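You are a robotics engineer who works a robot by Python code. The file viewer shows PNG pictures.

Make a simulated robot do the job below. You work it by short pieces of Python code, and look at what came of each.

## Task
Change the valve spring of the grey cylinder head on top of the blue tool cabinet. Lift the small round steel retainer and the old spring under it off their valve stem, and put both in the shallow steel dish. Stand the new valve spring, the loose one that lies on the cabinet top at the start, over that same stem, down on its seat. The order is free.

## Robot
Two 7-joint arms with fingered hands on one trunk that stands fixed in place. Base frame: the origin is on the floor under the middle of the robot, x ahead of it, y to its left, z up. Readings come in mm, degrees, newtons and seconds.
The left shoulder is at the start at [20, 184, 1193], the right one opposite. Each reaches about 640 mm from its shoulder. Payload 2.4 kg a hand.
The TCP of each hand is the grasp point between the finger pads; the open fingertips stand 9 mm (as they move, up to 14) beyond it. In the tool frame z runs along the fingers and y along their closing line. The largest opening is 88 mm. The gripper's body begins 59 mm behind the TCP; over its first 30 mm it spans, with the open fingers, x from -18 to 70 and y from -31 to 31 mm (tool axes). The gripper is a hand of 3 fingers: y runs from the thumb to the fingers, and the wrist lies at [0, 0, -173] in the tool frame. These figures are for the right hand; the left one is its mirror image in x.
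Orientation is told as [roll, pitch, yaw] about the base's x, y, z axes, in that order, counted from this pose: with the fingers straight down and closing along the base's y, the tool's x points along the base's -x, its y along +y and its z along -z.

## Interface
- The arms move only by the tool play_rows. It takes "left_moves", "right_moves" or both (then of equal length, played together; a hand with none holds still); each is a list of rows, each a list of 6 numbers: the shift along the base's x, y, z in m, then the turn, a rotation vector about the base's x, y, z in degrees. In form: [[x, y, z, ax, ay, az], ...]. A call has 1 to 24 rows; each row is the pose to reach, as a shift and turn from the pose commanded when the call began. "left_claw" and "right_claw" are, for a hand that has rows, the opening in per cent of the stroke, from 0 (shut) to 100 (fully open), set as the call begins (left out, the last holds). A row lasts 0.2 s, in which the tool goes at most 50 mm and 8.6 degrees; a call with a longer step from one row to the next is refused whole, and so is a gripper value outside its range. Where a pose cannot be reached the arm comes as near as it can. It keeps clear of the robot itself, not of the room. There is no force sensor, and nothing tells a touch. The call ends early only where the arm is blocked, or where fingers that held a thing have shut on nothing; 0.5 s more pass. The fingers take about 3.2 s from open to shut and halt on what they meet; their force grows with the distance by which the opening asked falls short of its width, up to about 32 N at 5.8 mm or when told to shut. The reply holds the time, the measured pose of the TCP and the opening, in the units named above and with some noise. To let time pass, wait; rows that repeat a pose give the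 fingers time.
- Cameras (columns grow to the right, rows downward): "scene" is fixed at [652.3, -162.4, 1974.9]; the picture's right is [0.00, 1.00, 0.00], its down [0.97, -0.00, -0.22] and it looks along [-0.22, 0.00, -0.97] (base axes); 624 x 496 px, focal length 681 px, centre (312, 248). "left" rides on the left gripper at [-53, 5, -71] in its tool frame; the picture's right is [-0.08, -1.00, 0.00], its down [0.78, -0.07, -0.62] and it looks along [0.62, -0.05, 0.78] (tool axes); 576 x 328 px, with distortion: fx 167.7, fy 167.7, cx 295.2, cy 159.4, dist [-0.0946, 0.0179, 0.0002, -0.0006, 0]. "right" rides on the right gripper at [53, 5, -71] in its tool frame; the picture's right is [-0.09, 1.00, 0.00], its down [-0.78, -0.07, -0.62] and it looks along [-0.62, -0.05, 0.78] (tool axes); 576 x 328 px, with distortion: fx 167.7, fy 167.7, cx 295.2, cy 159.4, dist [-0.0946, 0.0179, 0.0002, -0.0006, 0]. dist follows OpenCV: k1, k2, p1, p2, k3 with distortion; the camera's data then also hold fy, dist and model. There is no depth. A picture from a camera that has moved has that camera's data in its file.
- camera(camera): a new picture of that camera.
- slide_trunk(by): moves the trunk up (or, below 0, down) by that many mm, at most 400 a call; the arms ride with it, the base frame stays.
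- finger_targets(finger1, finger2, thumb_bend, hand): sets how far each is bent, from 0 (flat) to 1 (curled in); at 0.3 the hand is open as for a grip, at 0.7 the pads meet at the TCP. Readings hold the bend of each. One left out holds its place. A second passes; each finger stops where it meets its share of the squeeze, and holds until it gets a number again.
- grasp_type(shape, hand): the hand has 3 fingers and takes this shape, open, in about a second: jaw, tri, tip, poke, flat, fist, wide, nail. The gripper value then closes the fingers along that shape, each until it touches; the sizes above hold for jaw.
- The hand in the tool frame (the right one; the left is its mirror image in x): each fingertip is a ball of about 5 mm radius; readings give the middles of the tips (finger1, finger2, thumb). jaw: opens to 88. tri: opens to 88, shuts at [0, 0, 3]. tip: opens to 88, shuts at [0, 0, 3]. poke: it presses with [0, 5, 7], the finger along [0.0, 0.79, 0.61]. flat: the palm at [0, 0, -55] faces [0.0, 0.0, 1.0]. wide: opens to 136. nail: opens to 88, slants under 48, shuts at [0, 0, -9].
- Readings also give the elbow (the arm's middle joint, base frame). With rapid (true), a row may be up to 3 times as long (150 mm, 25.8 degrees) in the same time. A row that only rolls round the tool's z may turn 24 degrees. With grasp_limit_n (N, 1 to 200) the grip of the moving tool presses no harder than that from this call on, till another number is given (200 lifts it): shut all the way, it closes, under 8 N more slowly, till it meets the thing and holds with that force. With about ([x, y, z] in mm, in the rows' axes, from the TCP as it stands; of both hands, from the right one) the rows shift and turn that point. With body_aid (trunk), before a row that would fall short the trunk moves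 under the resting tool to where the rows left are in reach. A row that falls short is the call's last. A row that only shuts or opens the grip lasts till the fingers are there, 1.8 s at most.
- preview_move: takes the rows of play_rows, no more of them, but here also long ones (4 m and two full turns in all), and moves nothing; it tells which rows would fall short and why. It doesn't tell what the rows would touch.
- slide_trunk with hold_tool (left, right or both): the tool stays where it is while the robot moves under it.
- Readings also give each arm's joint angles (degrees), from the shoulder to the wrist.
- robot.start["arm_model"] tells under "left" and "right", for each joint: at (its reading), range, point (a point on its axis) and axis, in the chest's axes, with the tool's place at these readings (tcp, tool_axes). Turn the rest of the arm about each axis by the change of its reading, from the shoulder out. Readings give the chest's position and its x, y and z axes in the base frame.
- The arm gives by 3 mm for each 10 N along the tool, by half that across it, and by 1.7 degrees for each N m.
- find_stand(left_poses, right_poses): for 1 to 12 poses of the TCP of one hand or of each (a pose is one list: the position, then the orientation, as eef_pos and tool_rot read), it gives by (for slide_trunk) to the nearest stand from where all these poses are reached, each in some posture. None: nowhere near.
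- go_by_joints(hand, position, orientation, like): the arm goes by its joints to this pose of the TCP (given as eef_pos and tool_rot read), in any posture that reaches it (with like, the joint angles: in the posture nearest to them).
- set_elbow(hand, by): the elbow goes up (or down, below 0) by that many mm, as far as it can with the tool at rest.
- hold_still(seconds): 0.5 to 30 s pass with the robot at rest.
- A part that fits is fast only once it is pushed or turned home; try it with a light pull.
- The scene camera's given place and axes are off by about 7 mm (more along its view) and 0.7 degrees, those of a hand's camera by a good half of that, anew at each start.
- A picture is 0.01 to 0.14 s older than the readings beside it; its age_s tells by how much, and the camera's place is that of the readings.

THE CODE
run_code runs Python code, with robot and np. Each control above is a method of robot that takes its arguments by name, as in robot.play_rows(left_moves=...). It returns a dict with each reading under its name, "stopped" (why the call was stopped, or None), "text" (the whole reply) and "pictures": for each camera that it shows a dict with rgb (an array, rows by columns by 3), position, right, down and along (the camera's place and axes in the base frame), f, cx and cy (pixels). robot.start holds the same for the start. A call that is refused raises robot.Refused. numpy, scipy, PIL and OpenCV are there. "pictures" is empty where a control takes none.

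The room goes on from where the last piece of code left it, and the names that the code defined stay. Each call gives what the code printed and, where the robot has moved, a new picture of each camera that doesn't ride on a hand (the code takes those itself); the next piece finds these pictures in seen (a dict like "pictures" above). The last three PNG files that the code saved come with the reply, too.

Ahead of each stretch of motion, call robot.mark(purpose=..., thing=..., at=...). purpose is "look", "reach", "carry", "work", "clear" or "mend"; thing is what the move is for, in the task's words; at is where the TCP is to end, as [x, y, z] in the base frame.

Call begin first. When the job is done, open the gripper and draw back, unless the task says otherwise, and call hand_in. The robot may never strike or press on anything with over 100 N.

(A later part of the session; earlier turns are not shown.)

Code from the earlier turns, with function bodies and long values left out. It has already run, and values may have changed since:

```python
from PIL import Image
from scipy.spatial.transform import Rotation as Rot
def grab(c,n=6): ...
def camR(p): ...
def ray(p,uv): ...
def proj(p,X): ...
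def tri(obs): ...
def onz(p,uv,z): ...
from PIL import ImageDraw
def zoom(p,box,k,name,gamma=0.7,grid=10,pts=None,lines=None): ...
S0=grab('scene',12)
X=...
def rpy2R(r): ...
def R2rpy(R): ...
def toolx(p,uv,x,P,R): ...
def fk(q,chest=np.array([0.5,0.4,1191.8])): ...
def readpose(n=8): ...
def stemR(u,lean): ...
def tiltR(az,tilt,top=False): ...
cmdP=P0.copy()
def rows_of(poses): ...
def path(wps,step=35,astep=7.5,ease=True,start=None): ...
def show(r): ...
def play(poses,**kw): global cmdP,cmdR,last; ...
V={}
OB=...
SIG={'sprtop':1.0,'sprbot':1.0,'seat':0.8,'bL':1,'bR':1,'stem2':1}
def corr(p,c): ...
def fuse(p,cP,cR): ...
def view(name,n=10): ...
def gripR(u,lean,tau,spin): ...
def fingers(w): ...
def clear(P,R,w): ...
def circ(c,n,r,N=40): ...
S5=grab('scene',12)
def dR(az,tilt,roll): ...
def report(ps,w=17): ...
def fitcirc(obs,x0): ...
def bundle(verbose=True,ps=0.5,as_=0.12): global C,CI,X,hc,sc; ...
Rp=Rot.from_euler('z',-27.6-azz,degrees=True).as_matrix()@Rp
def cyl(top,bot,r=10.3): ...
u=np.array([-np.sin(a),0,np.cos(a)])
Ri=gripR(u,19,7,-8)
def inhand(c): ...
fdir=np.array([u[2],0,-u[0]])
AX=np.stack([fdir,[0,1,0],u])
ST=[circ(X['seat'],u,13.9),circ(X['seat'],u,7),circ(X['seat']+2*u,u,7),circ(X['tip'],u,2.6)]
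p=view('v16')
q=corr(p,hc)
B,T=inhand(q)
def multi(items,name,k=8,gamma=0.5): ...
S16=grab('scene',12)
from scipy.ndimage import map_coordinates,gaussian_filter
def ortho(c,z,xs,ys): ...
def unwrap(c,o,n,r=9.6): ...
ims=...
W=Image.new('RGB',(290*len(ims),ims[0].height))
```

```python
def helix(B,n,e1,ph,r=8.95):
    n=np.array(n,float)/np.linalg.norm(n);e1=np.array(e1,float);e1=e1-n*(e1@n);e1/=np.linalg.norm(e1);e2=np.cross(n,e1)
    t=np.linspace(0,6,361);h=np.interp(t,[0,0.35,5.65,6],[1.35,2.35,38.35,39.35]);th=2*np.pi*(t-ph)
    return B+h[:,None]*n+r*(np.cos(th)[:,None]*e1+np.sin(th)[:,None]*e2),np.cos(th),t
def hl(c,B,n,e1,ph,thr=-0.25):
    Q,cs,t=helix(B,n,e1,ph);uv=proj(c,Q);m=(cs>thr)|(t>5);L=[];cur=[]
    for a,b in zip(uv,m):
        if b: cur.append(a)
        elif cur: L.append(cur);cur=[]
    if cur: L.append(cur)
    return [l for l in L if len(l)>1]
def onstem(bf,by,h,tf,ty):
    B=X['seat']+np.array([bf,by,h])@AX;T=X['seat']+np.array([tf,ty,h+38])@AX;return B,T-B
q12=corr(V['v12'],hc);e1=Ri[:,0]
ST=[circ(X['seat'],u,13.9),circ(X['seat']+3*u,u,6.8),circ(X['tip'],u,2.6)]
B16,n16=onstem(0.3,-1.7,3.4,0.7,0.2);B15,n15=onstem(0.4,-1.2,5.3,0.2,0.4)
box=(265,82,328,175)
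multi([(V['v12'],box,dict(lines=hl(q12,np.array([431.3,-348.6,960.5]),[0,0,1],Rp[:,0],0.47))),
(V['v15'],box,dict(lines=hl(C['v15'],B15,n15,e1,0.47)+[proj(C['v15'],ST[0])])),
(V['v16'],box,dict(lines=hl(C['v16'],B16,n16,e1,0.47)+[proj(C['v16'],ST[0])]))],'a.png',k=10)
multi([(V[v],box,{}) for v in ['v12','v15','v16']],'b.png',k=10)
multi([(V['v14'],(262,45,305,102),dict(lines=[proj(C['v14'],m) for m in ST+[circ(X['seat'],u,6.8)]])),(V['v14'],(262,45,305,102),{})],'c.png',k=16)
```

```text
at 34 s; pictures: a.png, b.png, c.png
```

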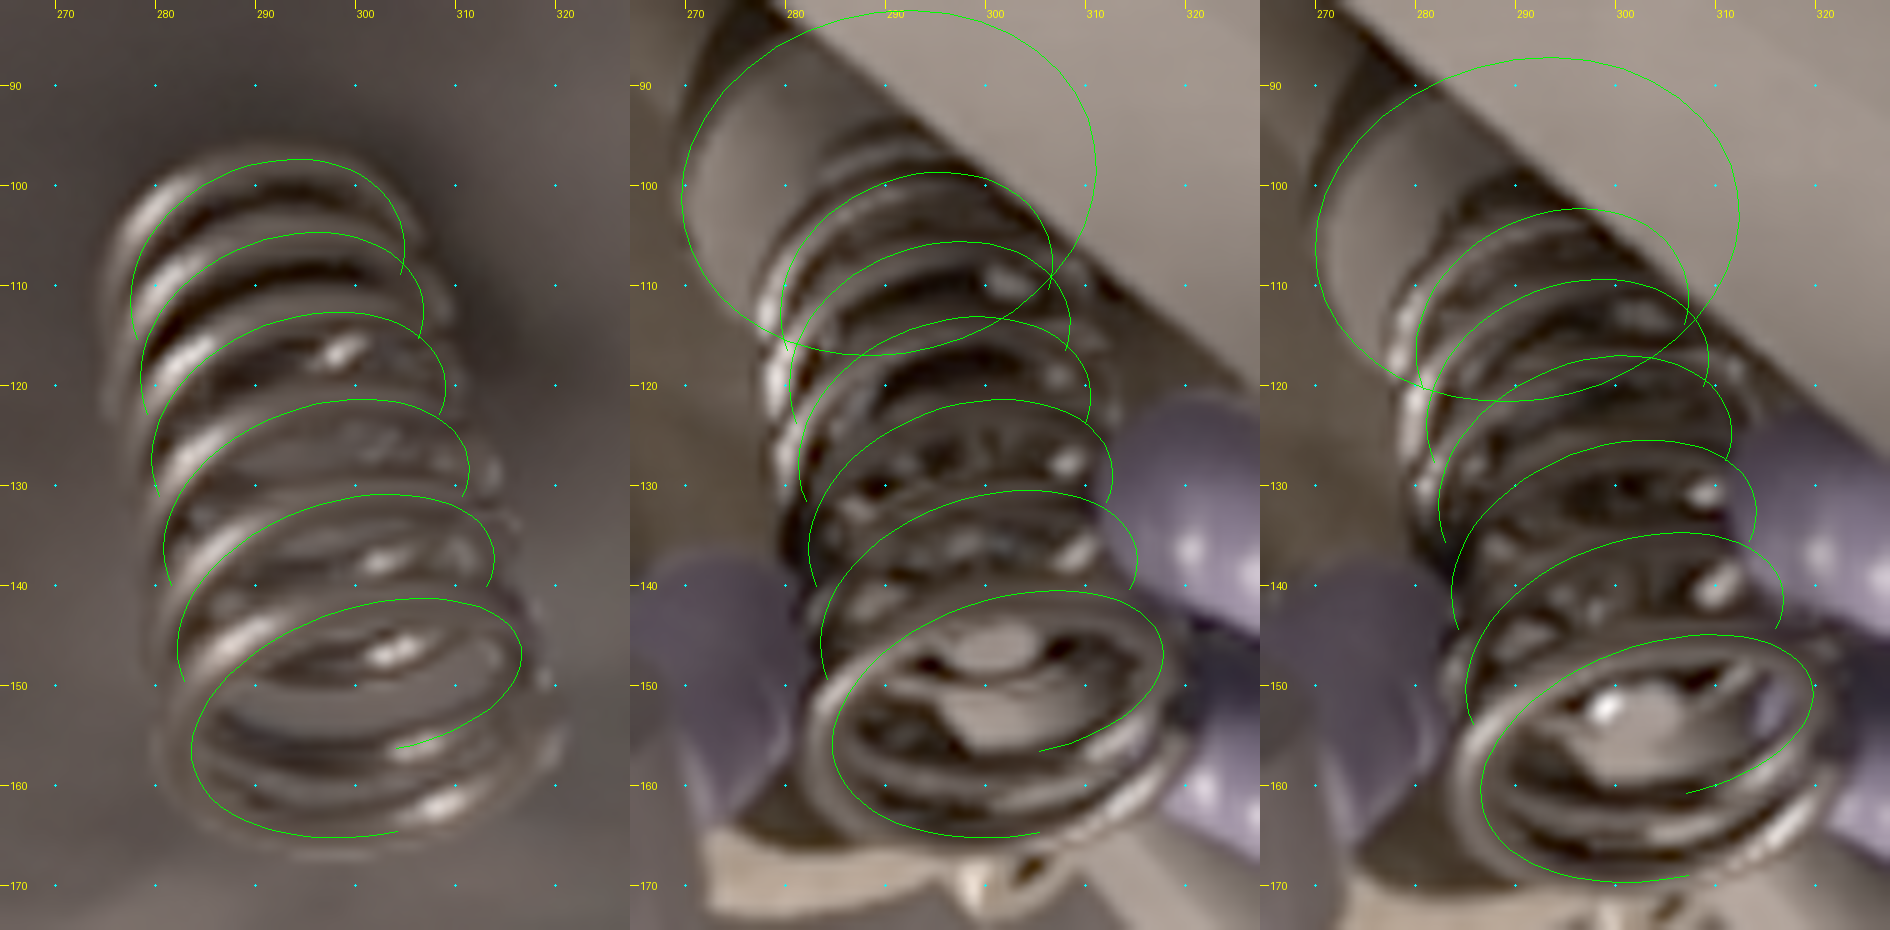

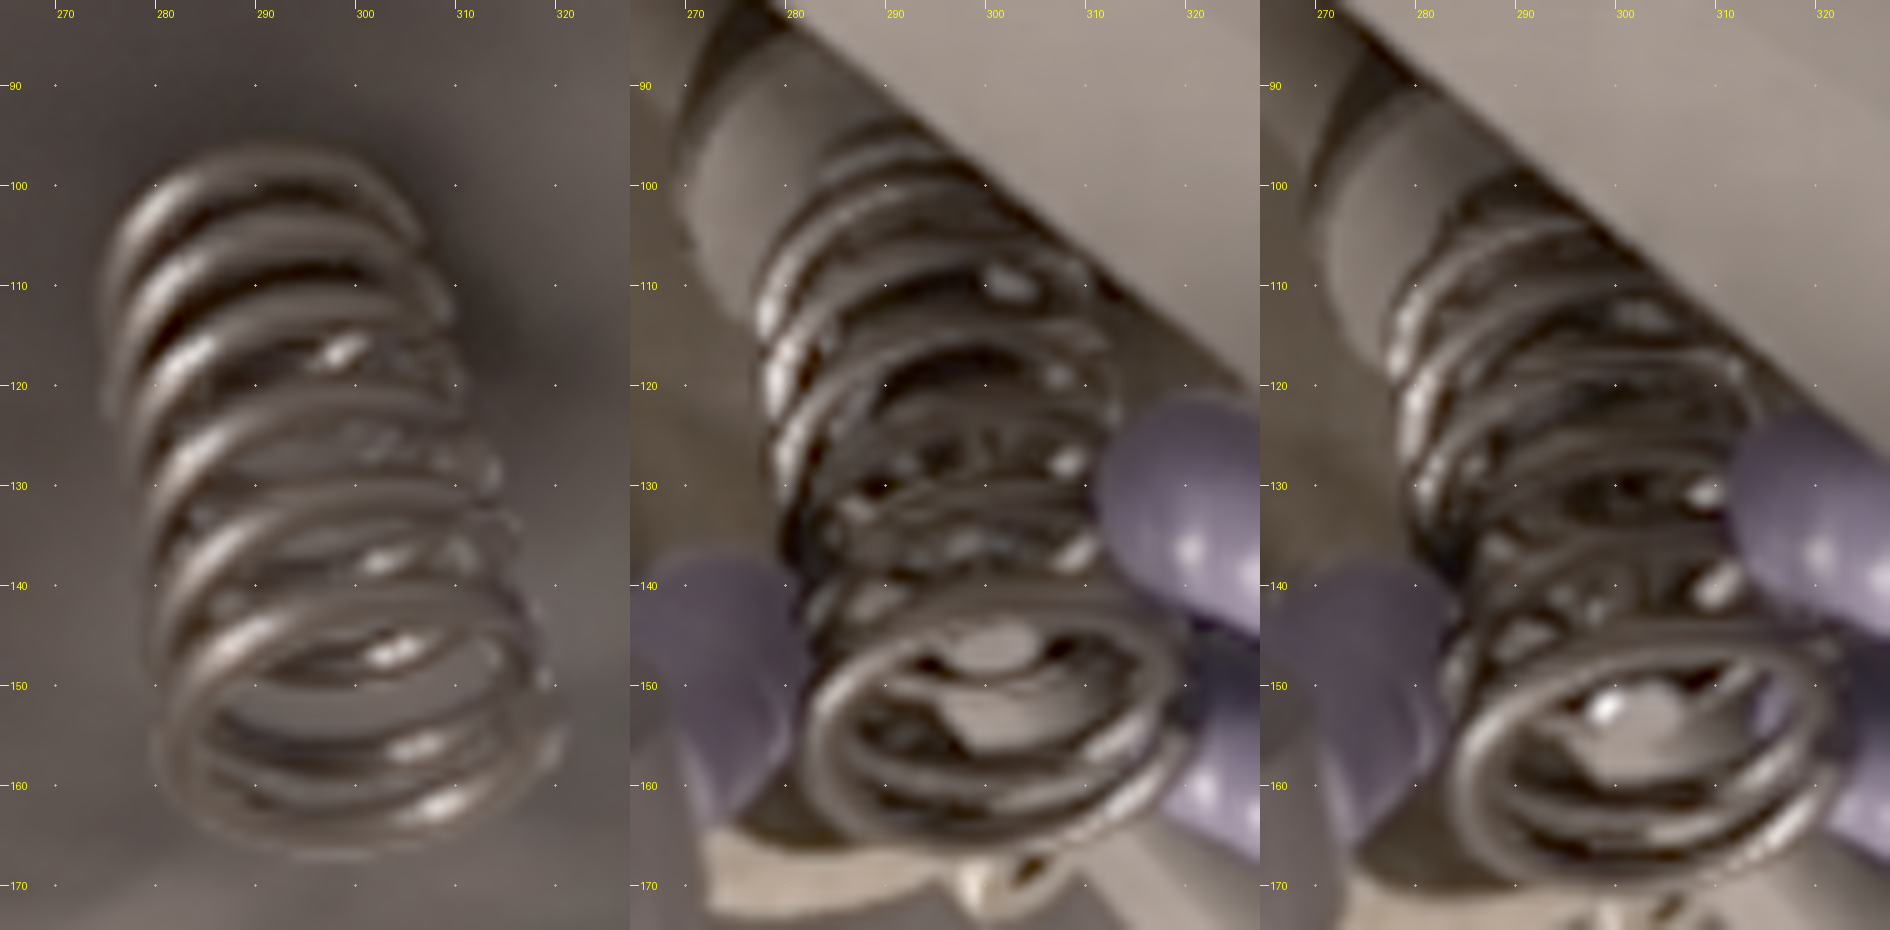

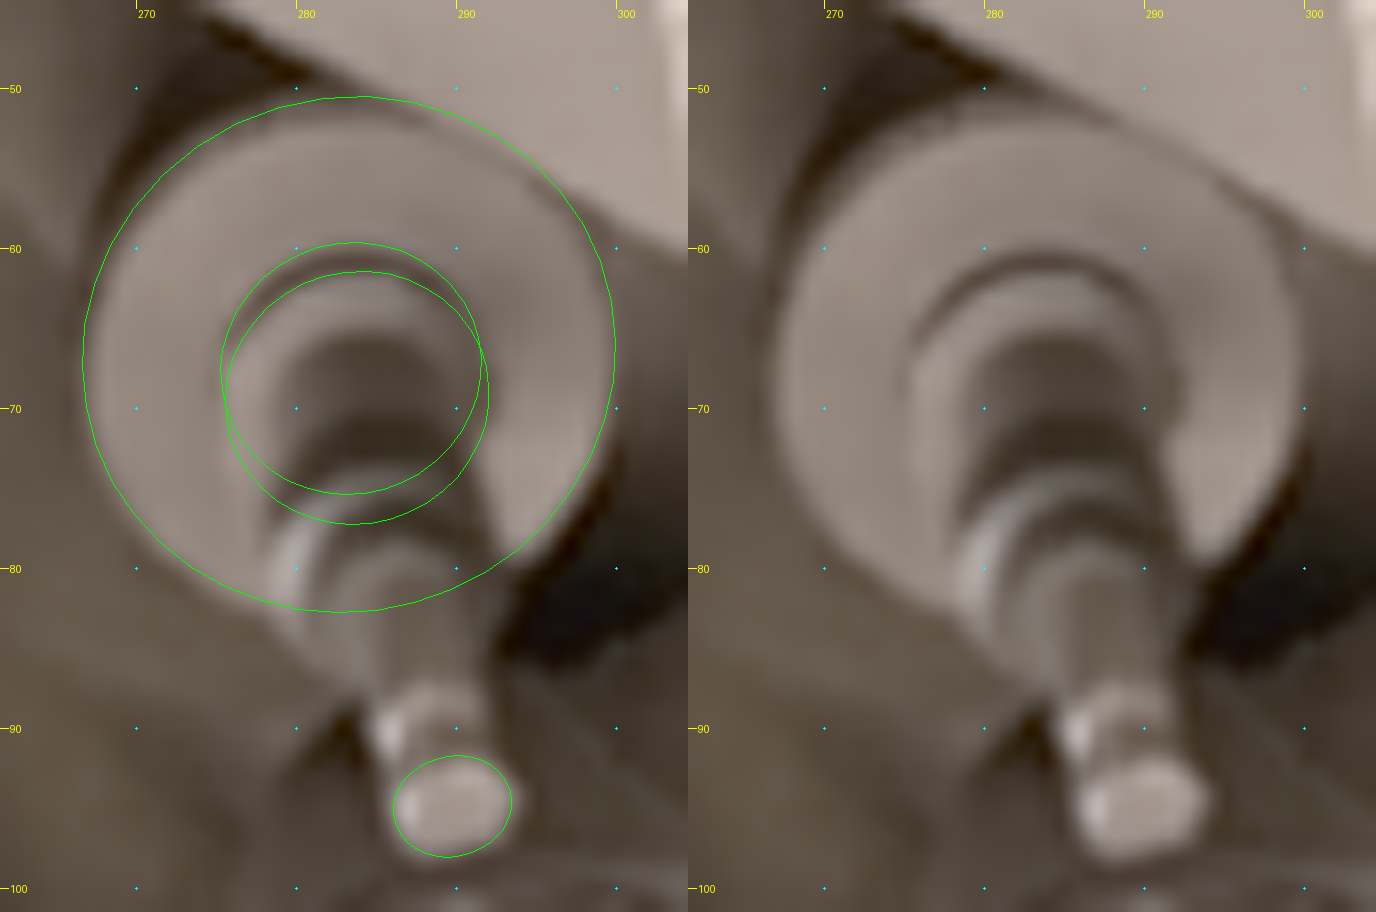

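```python
P16=cmdP.copy()
Rj=Rot.from_rotvec(fdir*2.0,degrees=True).as_matrix()@Ri
robot.mark(purpose='work',thing='new valve spring',at=[float(x) for x in P16])
r=play([(P16-4*u,Rot.from_rotvec(fdir*0.5,degrees=True).as_matrix()@Ri),(P16-5.5*u,Rj)] if False else [(P16+4*u,Rot.from_rotvec(fdir*0.5,degrees=True).as_matrix()@Ri),(P16+5.5*u,Rj)])
p=view('v17');q=corr(p,hc)
zoom(p,(255,70,415,185),9,'a.png',grid=10,pts=proj(q,[X[k] for k in ['tip','seat','pNL','bFR','eNR']]),gamma=0.55)
```

```text
stopped None
time_s 35.1
right_eef_pos [550.2, -246.4, 1043.1]
right_tool_rot [32.0, -11.8, -105.5]
right_grip_width 16.2
right_bend [0.63, 0.62, 0.64]
right_fingertips [[8.5, 12.9, 3.3], [-8.1, 14.7, 2.9], [-0.1, -11.7, 1.5]]
right_joint angles [108.6, 1.0, -0.4, 40.2, -26.6, -42.0, 26.8]
right_elbow [256.1, -188.2, 1243.3]
chest position [0.5, -0.3, 1192.3]
cmd [ 550.9 -247.1 1044.2] [  32.1  -11.6 -105.4]
fuse [-0.7  0.6 -0.5] [ 0.2 -0.2 -0. ] [ 0.9 -0.9  1.1]
at 35 s; pictures: scene, a.png
```

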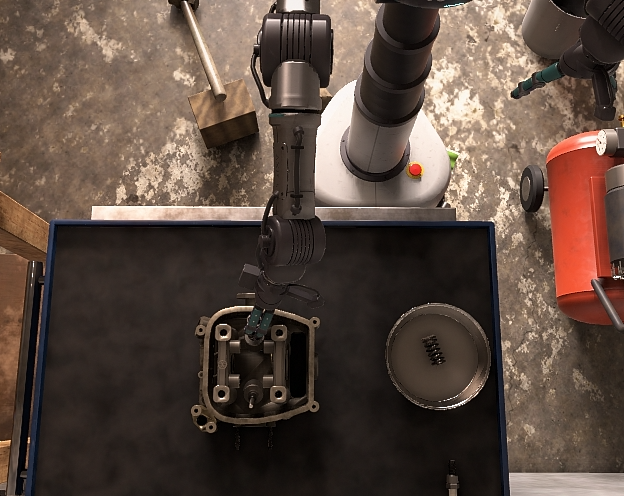

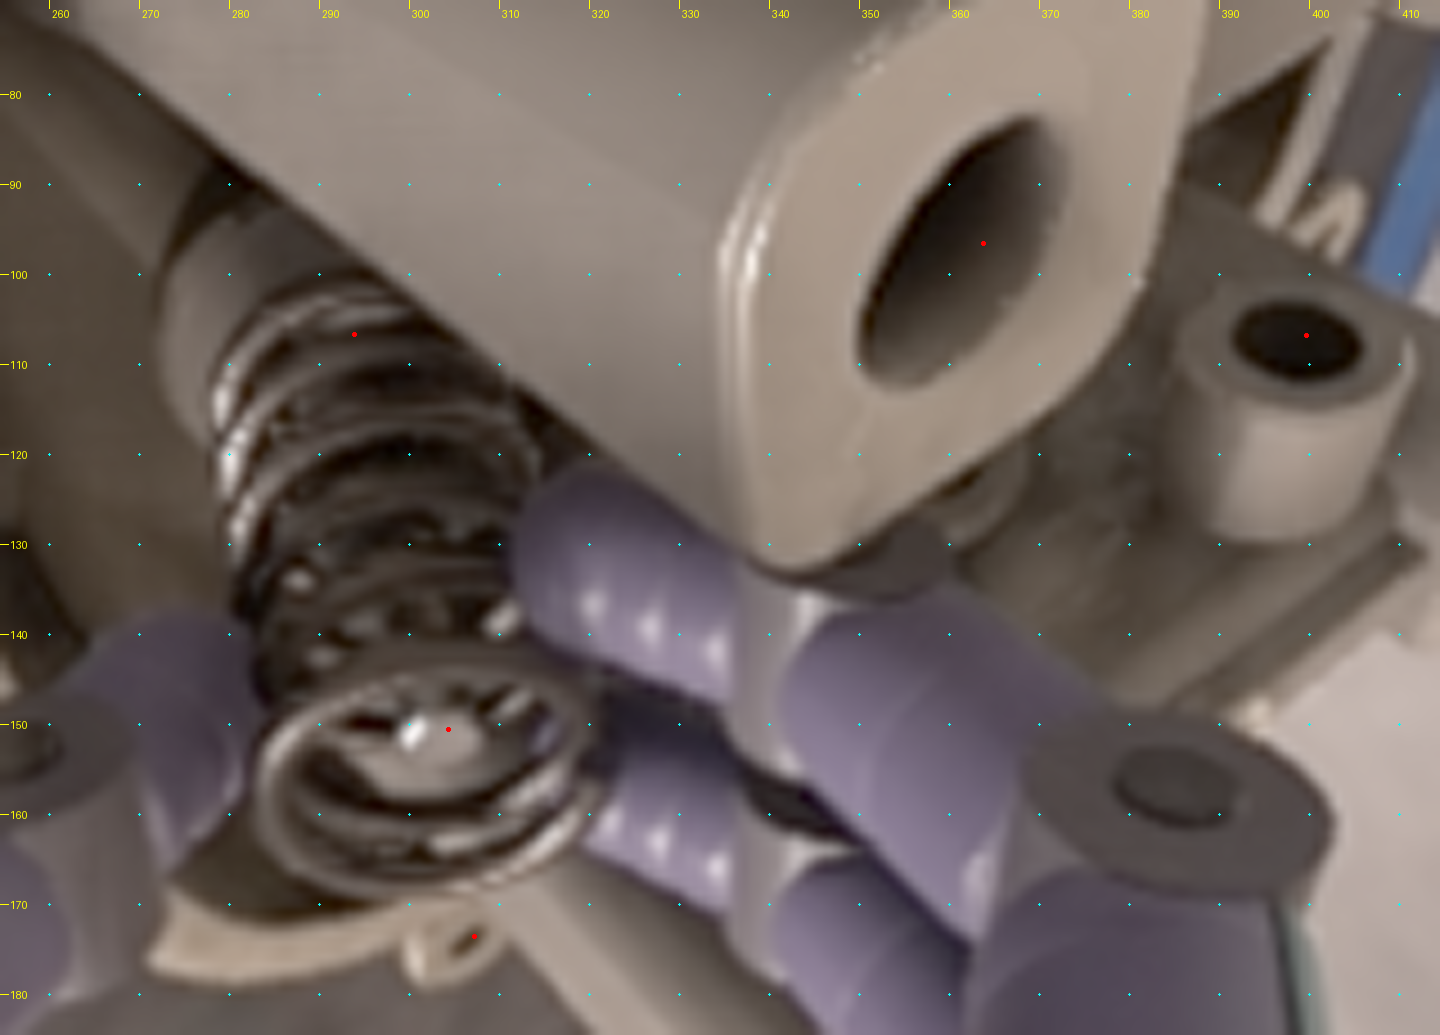

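```python
OB['v17']={'bFR':(398.7,107.3),'pNL':(362.1,97.8),'eNR':(306.4,174.2),'tip':(303.4,151.2)}
bundle(False)
S17=grab('scene',12)
B17,n17=onstem(-0.1,0.2,3.6,-0.1,0.6)
box=(265,82,328,175)
multi([(V['v16'],box,dict(lines=hl(C['v16'],B16,n16,e1,0.47)+[proj(C['v16'],ST[0])])),
(V['v17'],box,dict(lines=hl(C['v17'],B17,n17,e1,0.47)+[proj(C['v17'],ST[0])])),(V['v17'],box,{})],'a.png',k=10)
multi([(S16,(232,300,275,352),dict(grid=5,lines=[proj(C['S'],helix(B16,n16,e1,0.47)[0][-60:]),proj(C['S'],helix(B16,n16,e1,0.47)[0][:60])])),(S17,(232,300,275,352),dict(grid=5,lines=[proj(C['S'],helix(B17,n17,e1,0.47)[0][-60:]),proj(C['S'],helix(B17,n17,e1,0.47)[0][:60])])),(S17,(232,300,275,352),dict(grid=5))],'c.png',k=13,gamma=0.6)
```

```text
at 35 s; pictures: a.png, c.png
```

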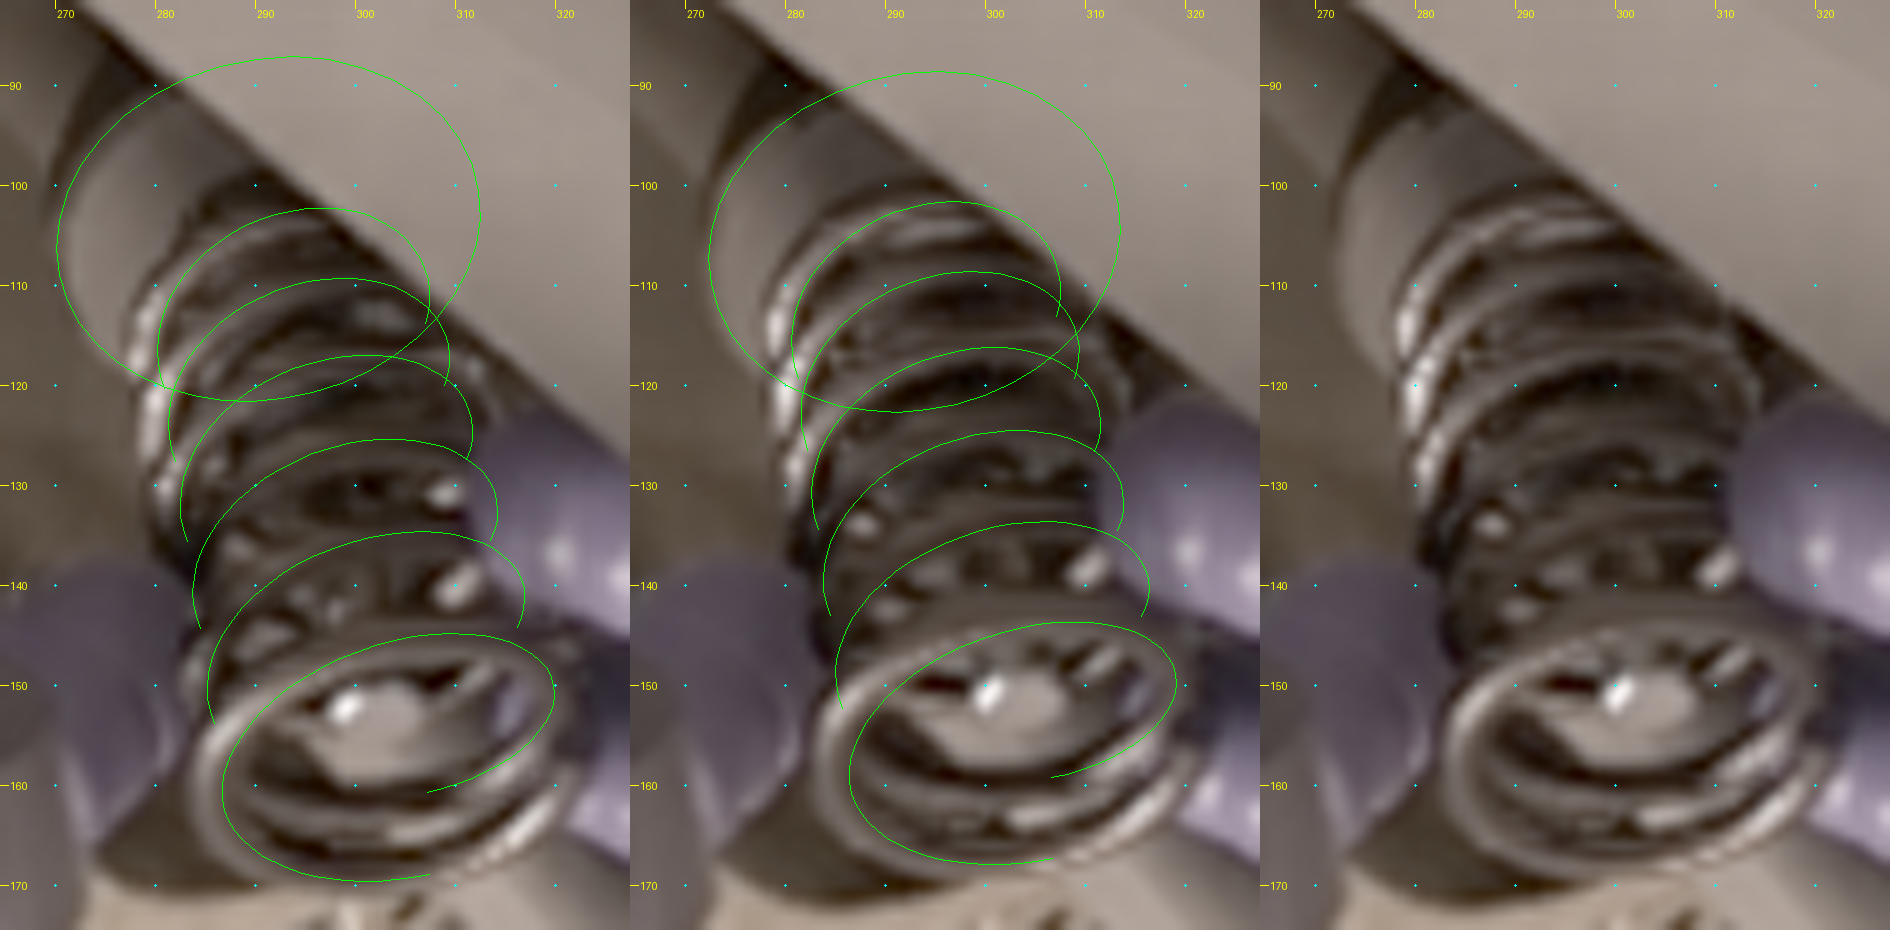

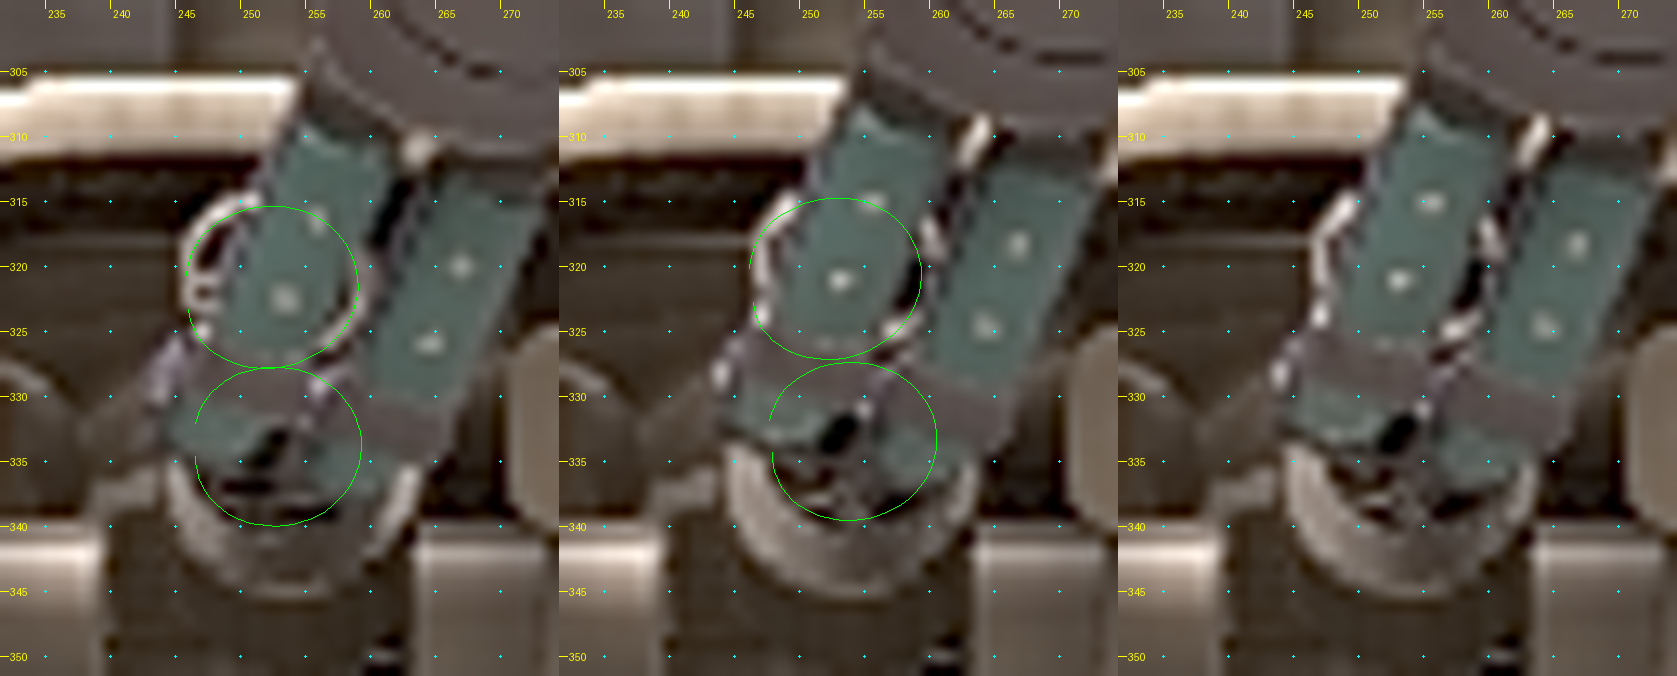

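```python
r=play(path([(cmdP-5.0*u+[0,-0.2,0]+0.3*fdir,Rj)],step=2.6))
p=view('v18');q=corr(p,hc)
zoom(p,(255,70,415,185),9,'a.png',grid=10,pts=proj(q,[X[k] for k in ['tip','seat','pNL','bFR','eNR']]),gamma=0.55)
```

```text
stopped None
time_s 36.0
right_eef_pos [553.7, -246.5, 1042.4]
right_tool_rot [32.2, -12.0, -105.6]
right_grip_width 16.1
right_bend [0.63, 0.62, 0.64]
right_fingertips [[8.5, 12.9, 3.3], [-8.1, 14.7, 2.9], [-0.1, -11.7, 1.5]]
right_joint angles [107.1, 1.1, -0.1, 37.5, -26.5, -43.0, 26.2]
right_elbow [253.9, -186.5, 1241.5]
chest position [-0.3, 0.1, 1192.9]
cmd [ 553.3 -247.3 1039.8] [  32.1  -11.6 -105.4]
fuse [-1.  -0.5  0.2] [0.8 0.6 0.7] [ 0.4 -0.2 -1.9]
at 36 s; pictures: scene, a.png
```

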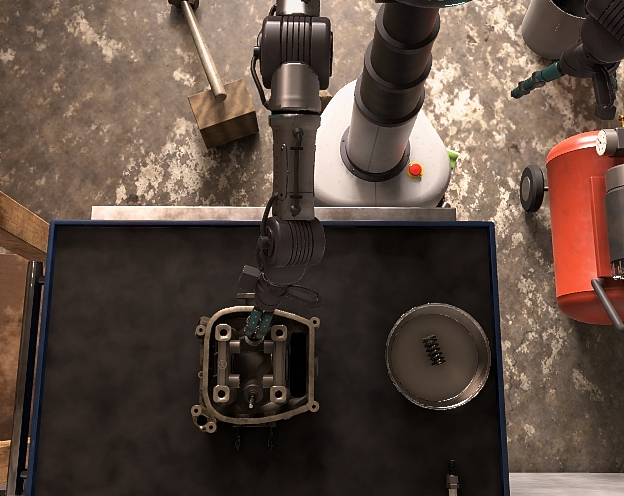

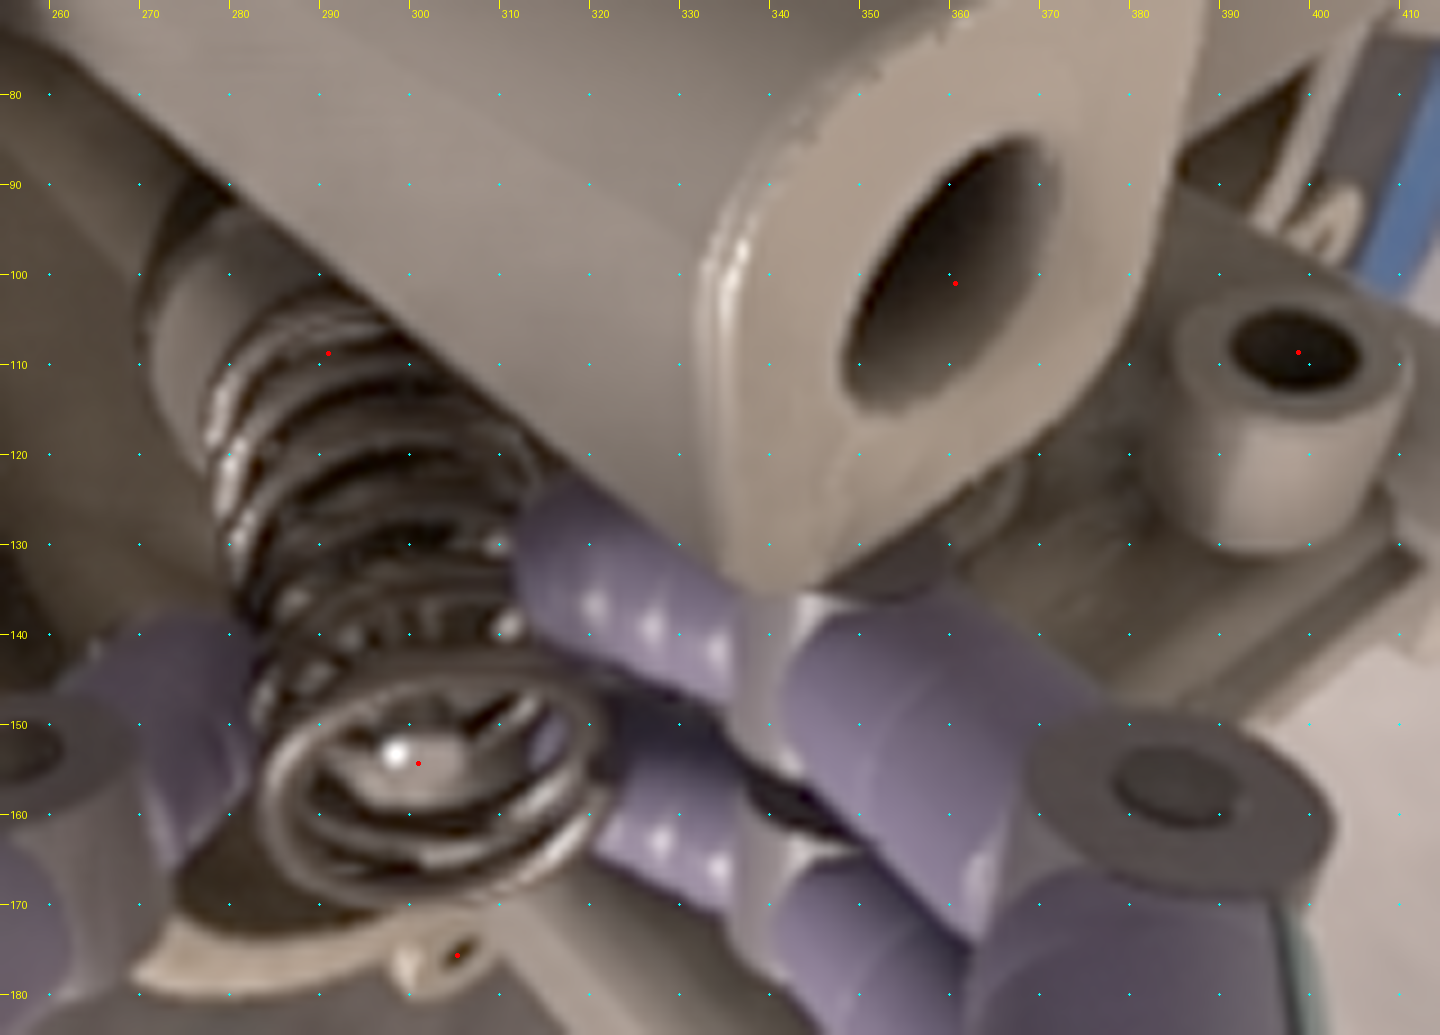

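```python
OB['v18']={'bFR':(398.4,108.4),'pNL':(360.7,100.3),'eNR':(305.6,175.2),'tip':(301.6,153.6),'ntop2':(303.5,156.6)}
S18=grab('scene',12)
bundle(False)
B18,n18=onstem(0.6,0.2,3.0,1.0,0.9)
def helix(B,n,e1,ph,r=9.4):
    n=np.array(n,float)/np.linalg.norm(n);e1=np.array(e1,float);e1=e1-n*(e1@n);e1/=np.linalg.norm(e1);e2=np.cross(n,e1)
    t=np.linspace(0,6,361);h=np.interp(t,[0,0.35,5.65,6],[1.35,2.35,38.35,39.35]);th=2*np.pi*(t-ph)
    return B+h[:,None]*n+r*(np.cos(th)[:,None]*e1+np.sin(th)[:,None]*e2),np.cos(th),t
B3,n3=onstem(-0.4,0,0.3,0,0)
multi([(V['v3'],box,dict(lines=hl(C['v3'],B3,n3,e1,0.08)+[proj(C['v3'],ST[0])])),
(V['v18'],box,dict(lines=hl(C['v18'],B18,n18,e1,0.47)+[proj(C['v18'],ST[0])])),(V['v18'],box,{})],'a.png',k=10)
multi([(S0,(232,300,275,352),dict(grid=5,lines=[proj(C['S'],helix(B3,n3,e1,0.08)[0][:60])])),(S18,(232,300,275,352),dict(grid=5,lines=[proj(C['S'],helix(B18,n18,e1,0.47)[0][-60:]),proj(C['S'],helix(B18,n18,e1,0.47)[0][:60])])),(S18,(232,300,275,352),dict(grid=5))],'c.png',k=13,gamma=0.6)
ims=[unwrap(C['v3'],X['seat'],u),unwrap(C['v4'] if 'v4' in C else dict(C['v3'],rgb=V['v4']['rgb']),X['seat'],u),unwrap(C['v16'],X['seat']+0.5*fdir,u),unwrap(C['v17'],X['seat'],u),unwrap(C['v18'],X['seat']+0.8*fdir,u),unwrap(corr(V['v12'],hc),np.array([431.3,-348.6,960.5]),[0,0,1])]
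W=Image.new('RGB',(290*len(ims),ims[0].height))
for i,I in enumerate(ims): W.paste(I,(290*i,0))
W.save('b.png')
for v in ['v3','v14','v15','v16','v17','v18']:
    c=C[v];c0=corr(V[v],hc);Rt=camR(c)@camR(c0).T@V[v]['R'];Pt=c['position']+camR(c)@camR(c0).T@(V[v]['P']-c0['position']);print(v,Pt.round(1),(AX@(Pt-X['seat'])).round(1),clear(Pt,Rt,16))
```

```text
v3 [ 553.  -249.1 1039.4] [-1.9  0.4 33.6] {'pNL': 8.7, 'pNR': 11.7, 'bL': 5.8, 'bR': 9.8, 'rim': 6.8}
v14 [ 531.1 -247.3 1087.2] [-1.5  2.2 86.2] {'pNL': 29.2, 'pNR': 33.3, 'bL': 44.7, 'bR': 49.6, 'rim': 53.8}
v15 [ 550.1 -247.9 1045.7] [-1.7  1.6 40.6] {'pNL': 9.3, 'pNR': 12.9, 'bL': 8.7, 'bR': 13.6, 'rim': 12.7}
v16 [ 552.1 -247.6 1041.6] [-1.7  1.9 36. ] {'pNL': 7.7, 'pNR': 13.2, 'bL': 5.8, 'bR': 11.5, 'rim': 9.1}
v17 [ 550.6 -246.1 1043.1] [-2.4  3.4 38. ] {'pNL': 7.3, 'pNR': 14.7, 'bL': 6.7, 'bR': 13.5, 'rim': 10.3}
v18 [ 552.5 -246.9 1042. ] [-1.2  2.7 36.2] {'pNL': 7.8, 'pNR': 13.9, 'bL': 5.3, 'bR': 11.5, 'rim': 9.6}
at 36 s; pictures: a.png, c.png, b.png
```

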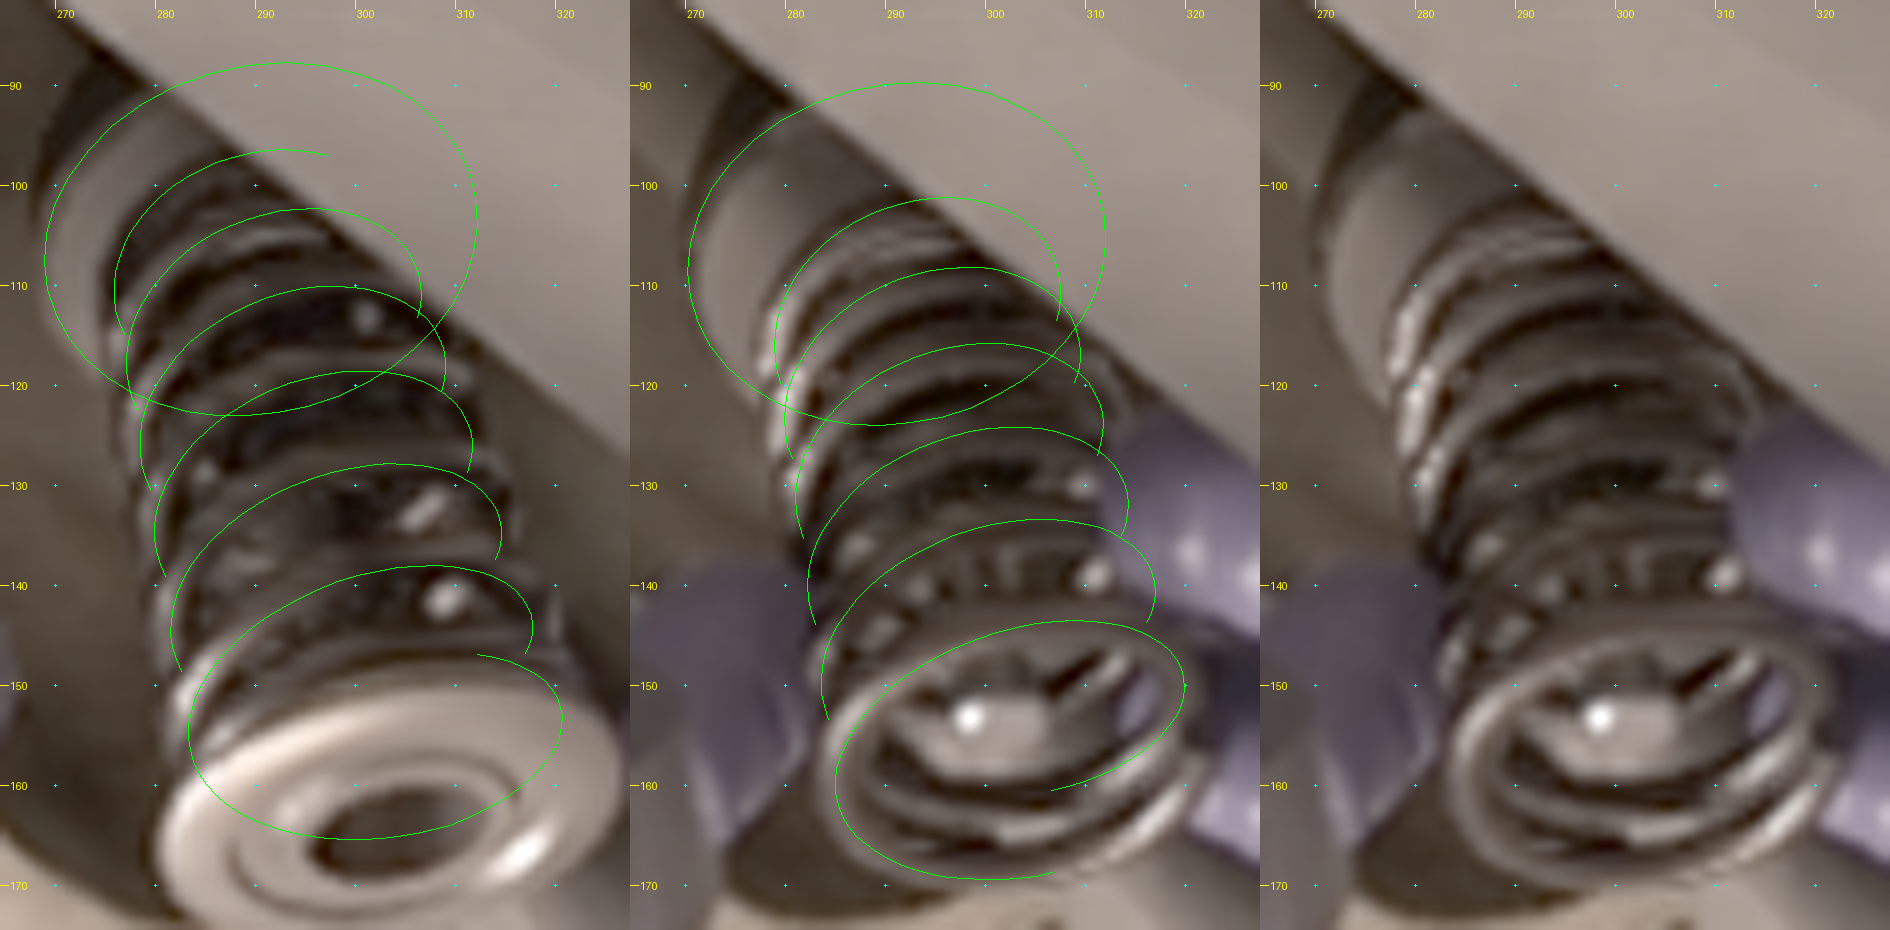

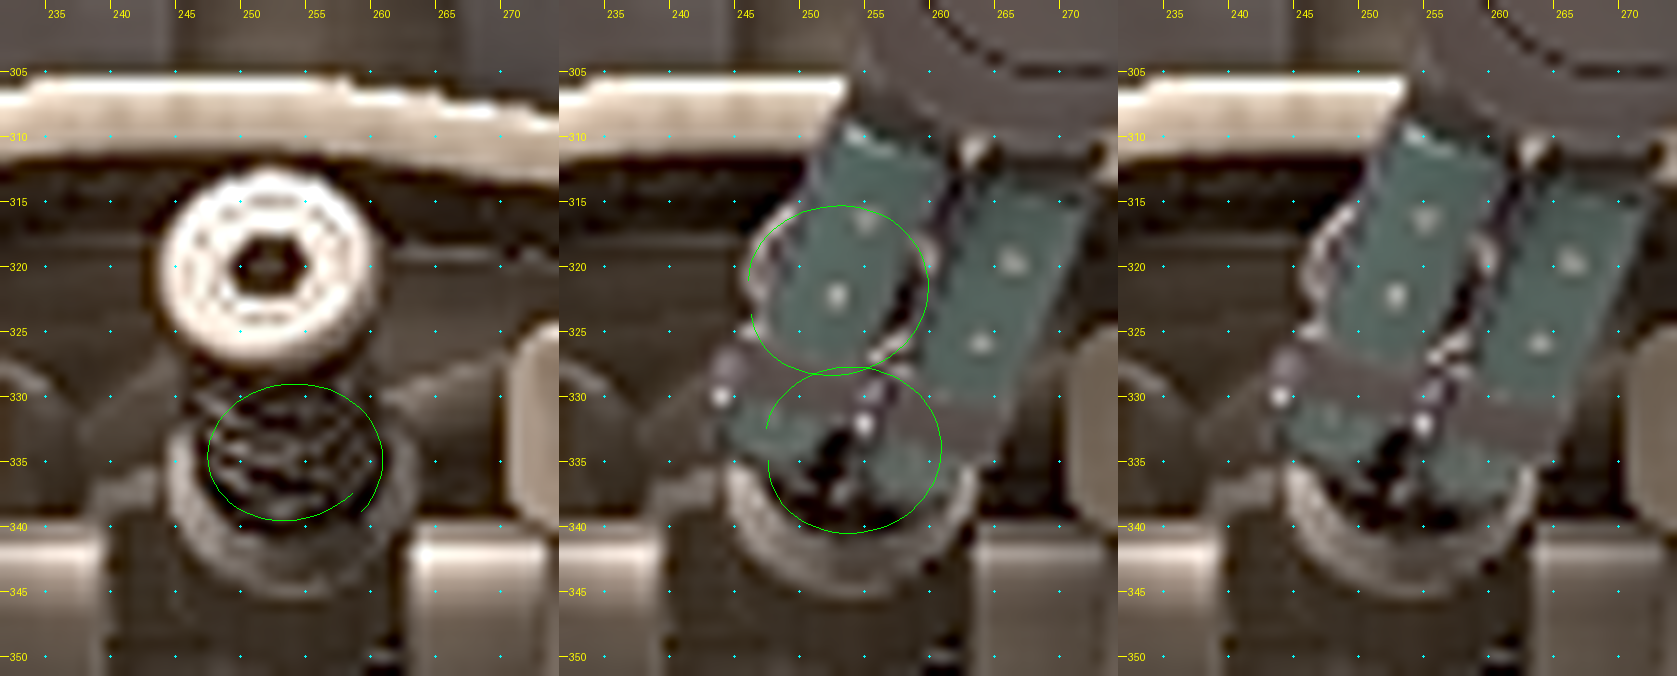

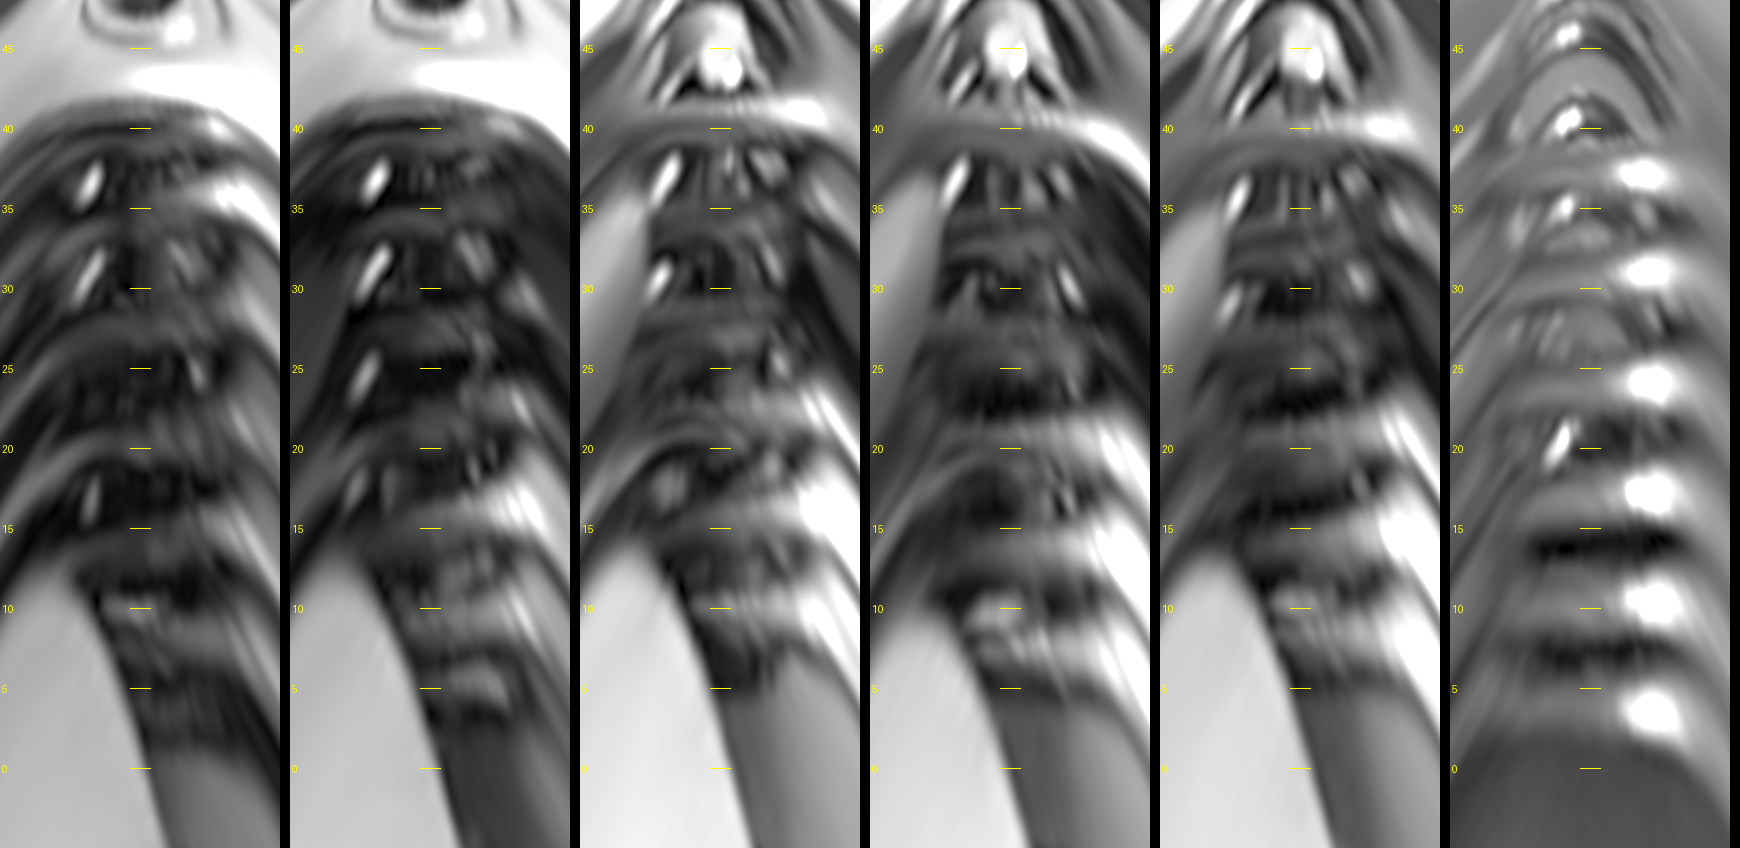

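```python
def stretch(p,box):
    x0,y0,x1,y1=box;g=p['rgb'].mean(2);c=g[y0:y1,x0:x1];lo,hi=np.percentile(c,0.3),np.percentile(c,93)
    q=dict(p);q['rgb']=np.repeat((np.clip((g-lo)/(hi-lo)*0.7,0,1)*255)[...,None],3,2);return q
def mm(items,name,k,gamma=0.8):
    multi([(stretch(p,b),b,kw) for p,b,kw in items],name,k=k,gamma=gamma)
mm([(V['v7'],(270,88,328,180),{}),(V['v8'],(270,88,328,180),{}),(V['v14'],(270,88,328,180),{})],'a.png',11,0.6)
mm([(V['v9'],(262,52,310,120),{}),(V['v11'],(266,62,318,130),{}),(V['v12'],(270,92,325,172),{})],'b.png',12)
mm([(V['v3'],(240,198,275,238),{}),(V['v2'],(240,175,275,212),{}),(S18,(415,328,452,372),{})],'c.png',17)
```

```text
at 36 s; pictures: a.png, b.png, c.png
```

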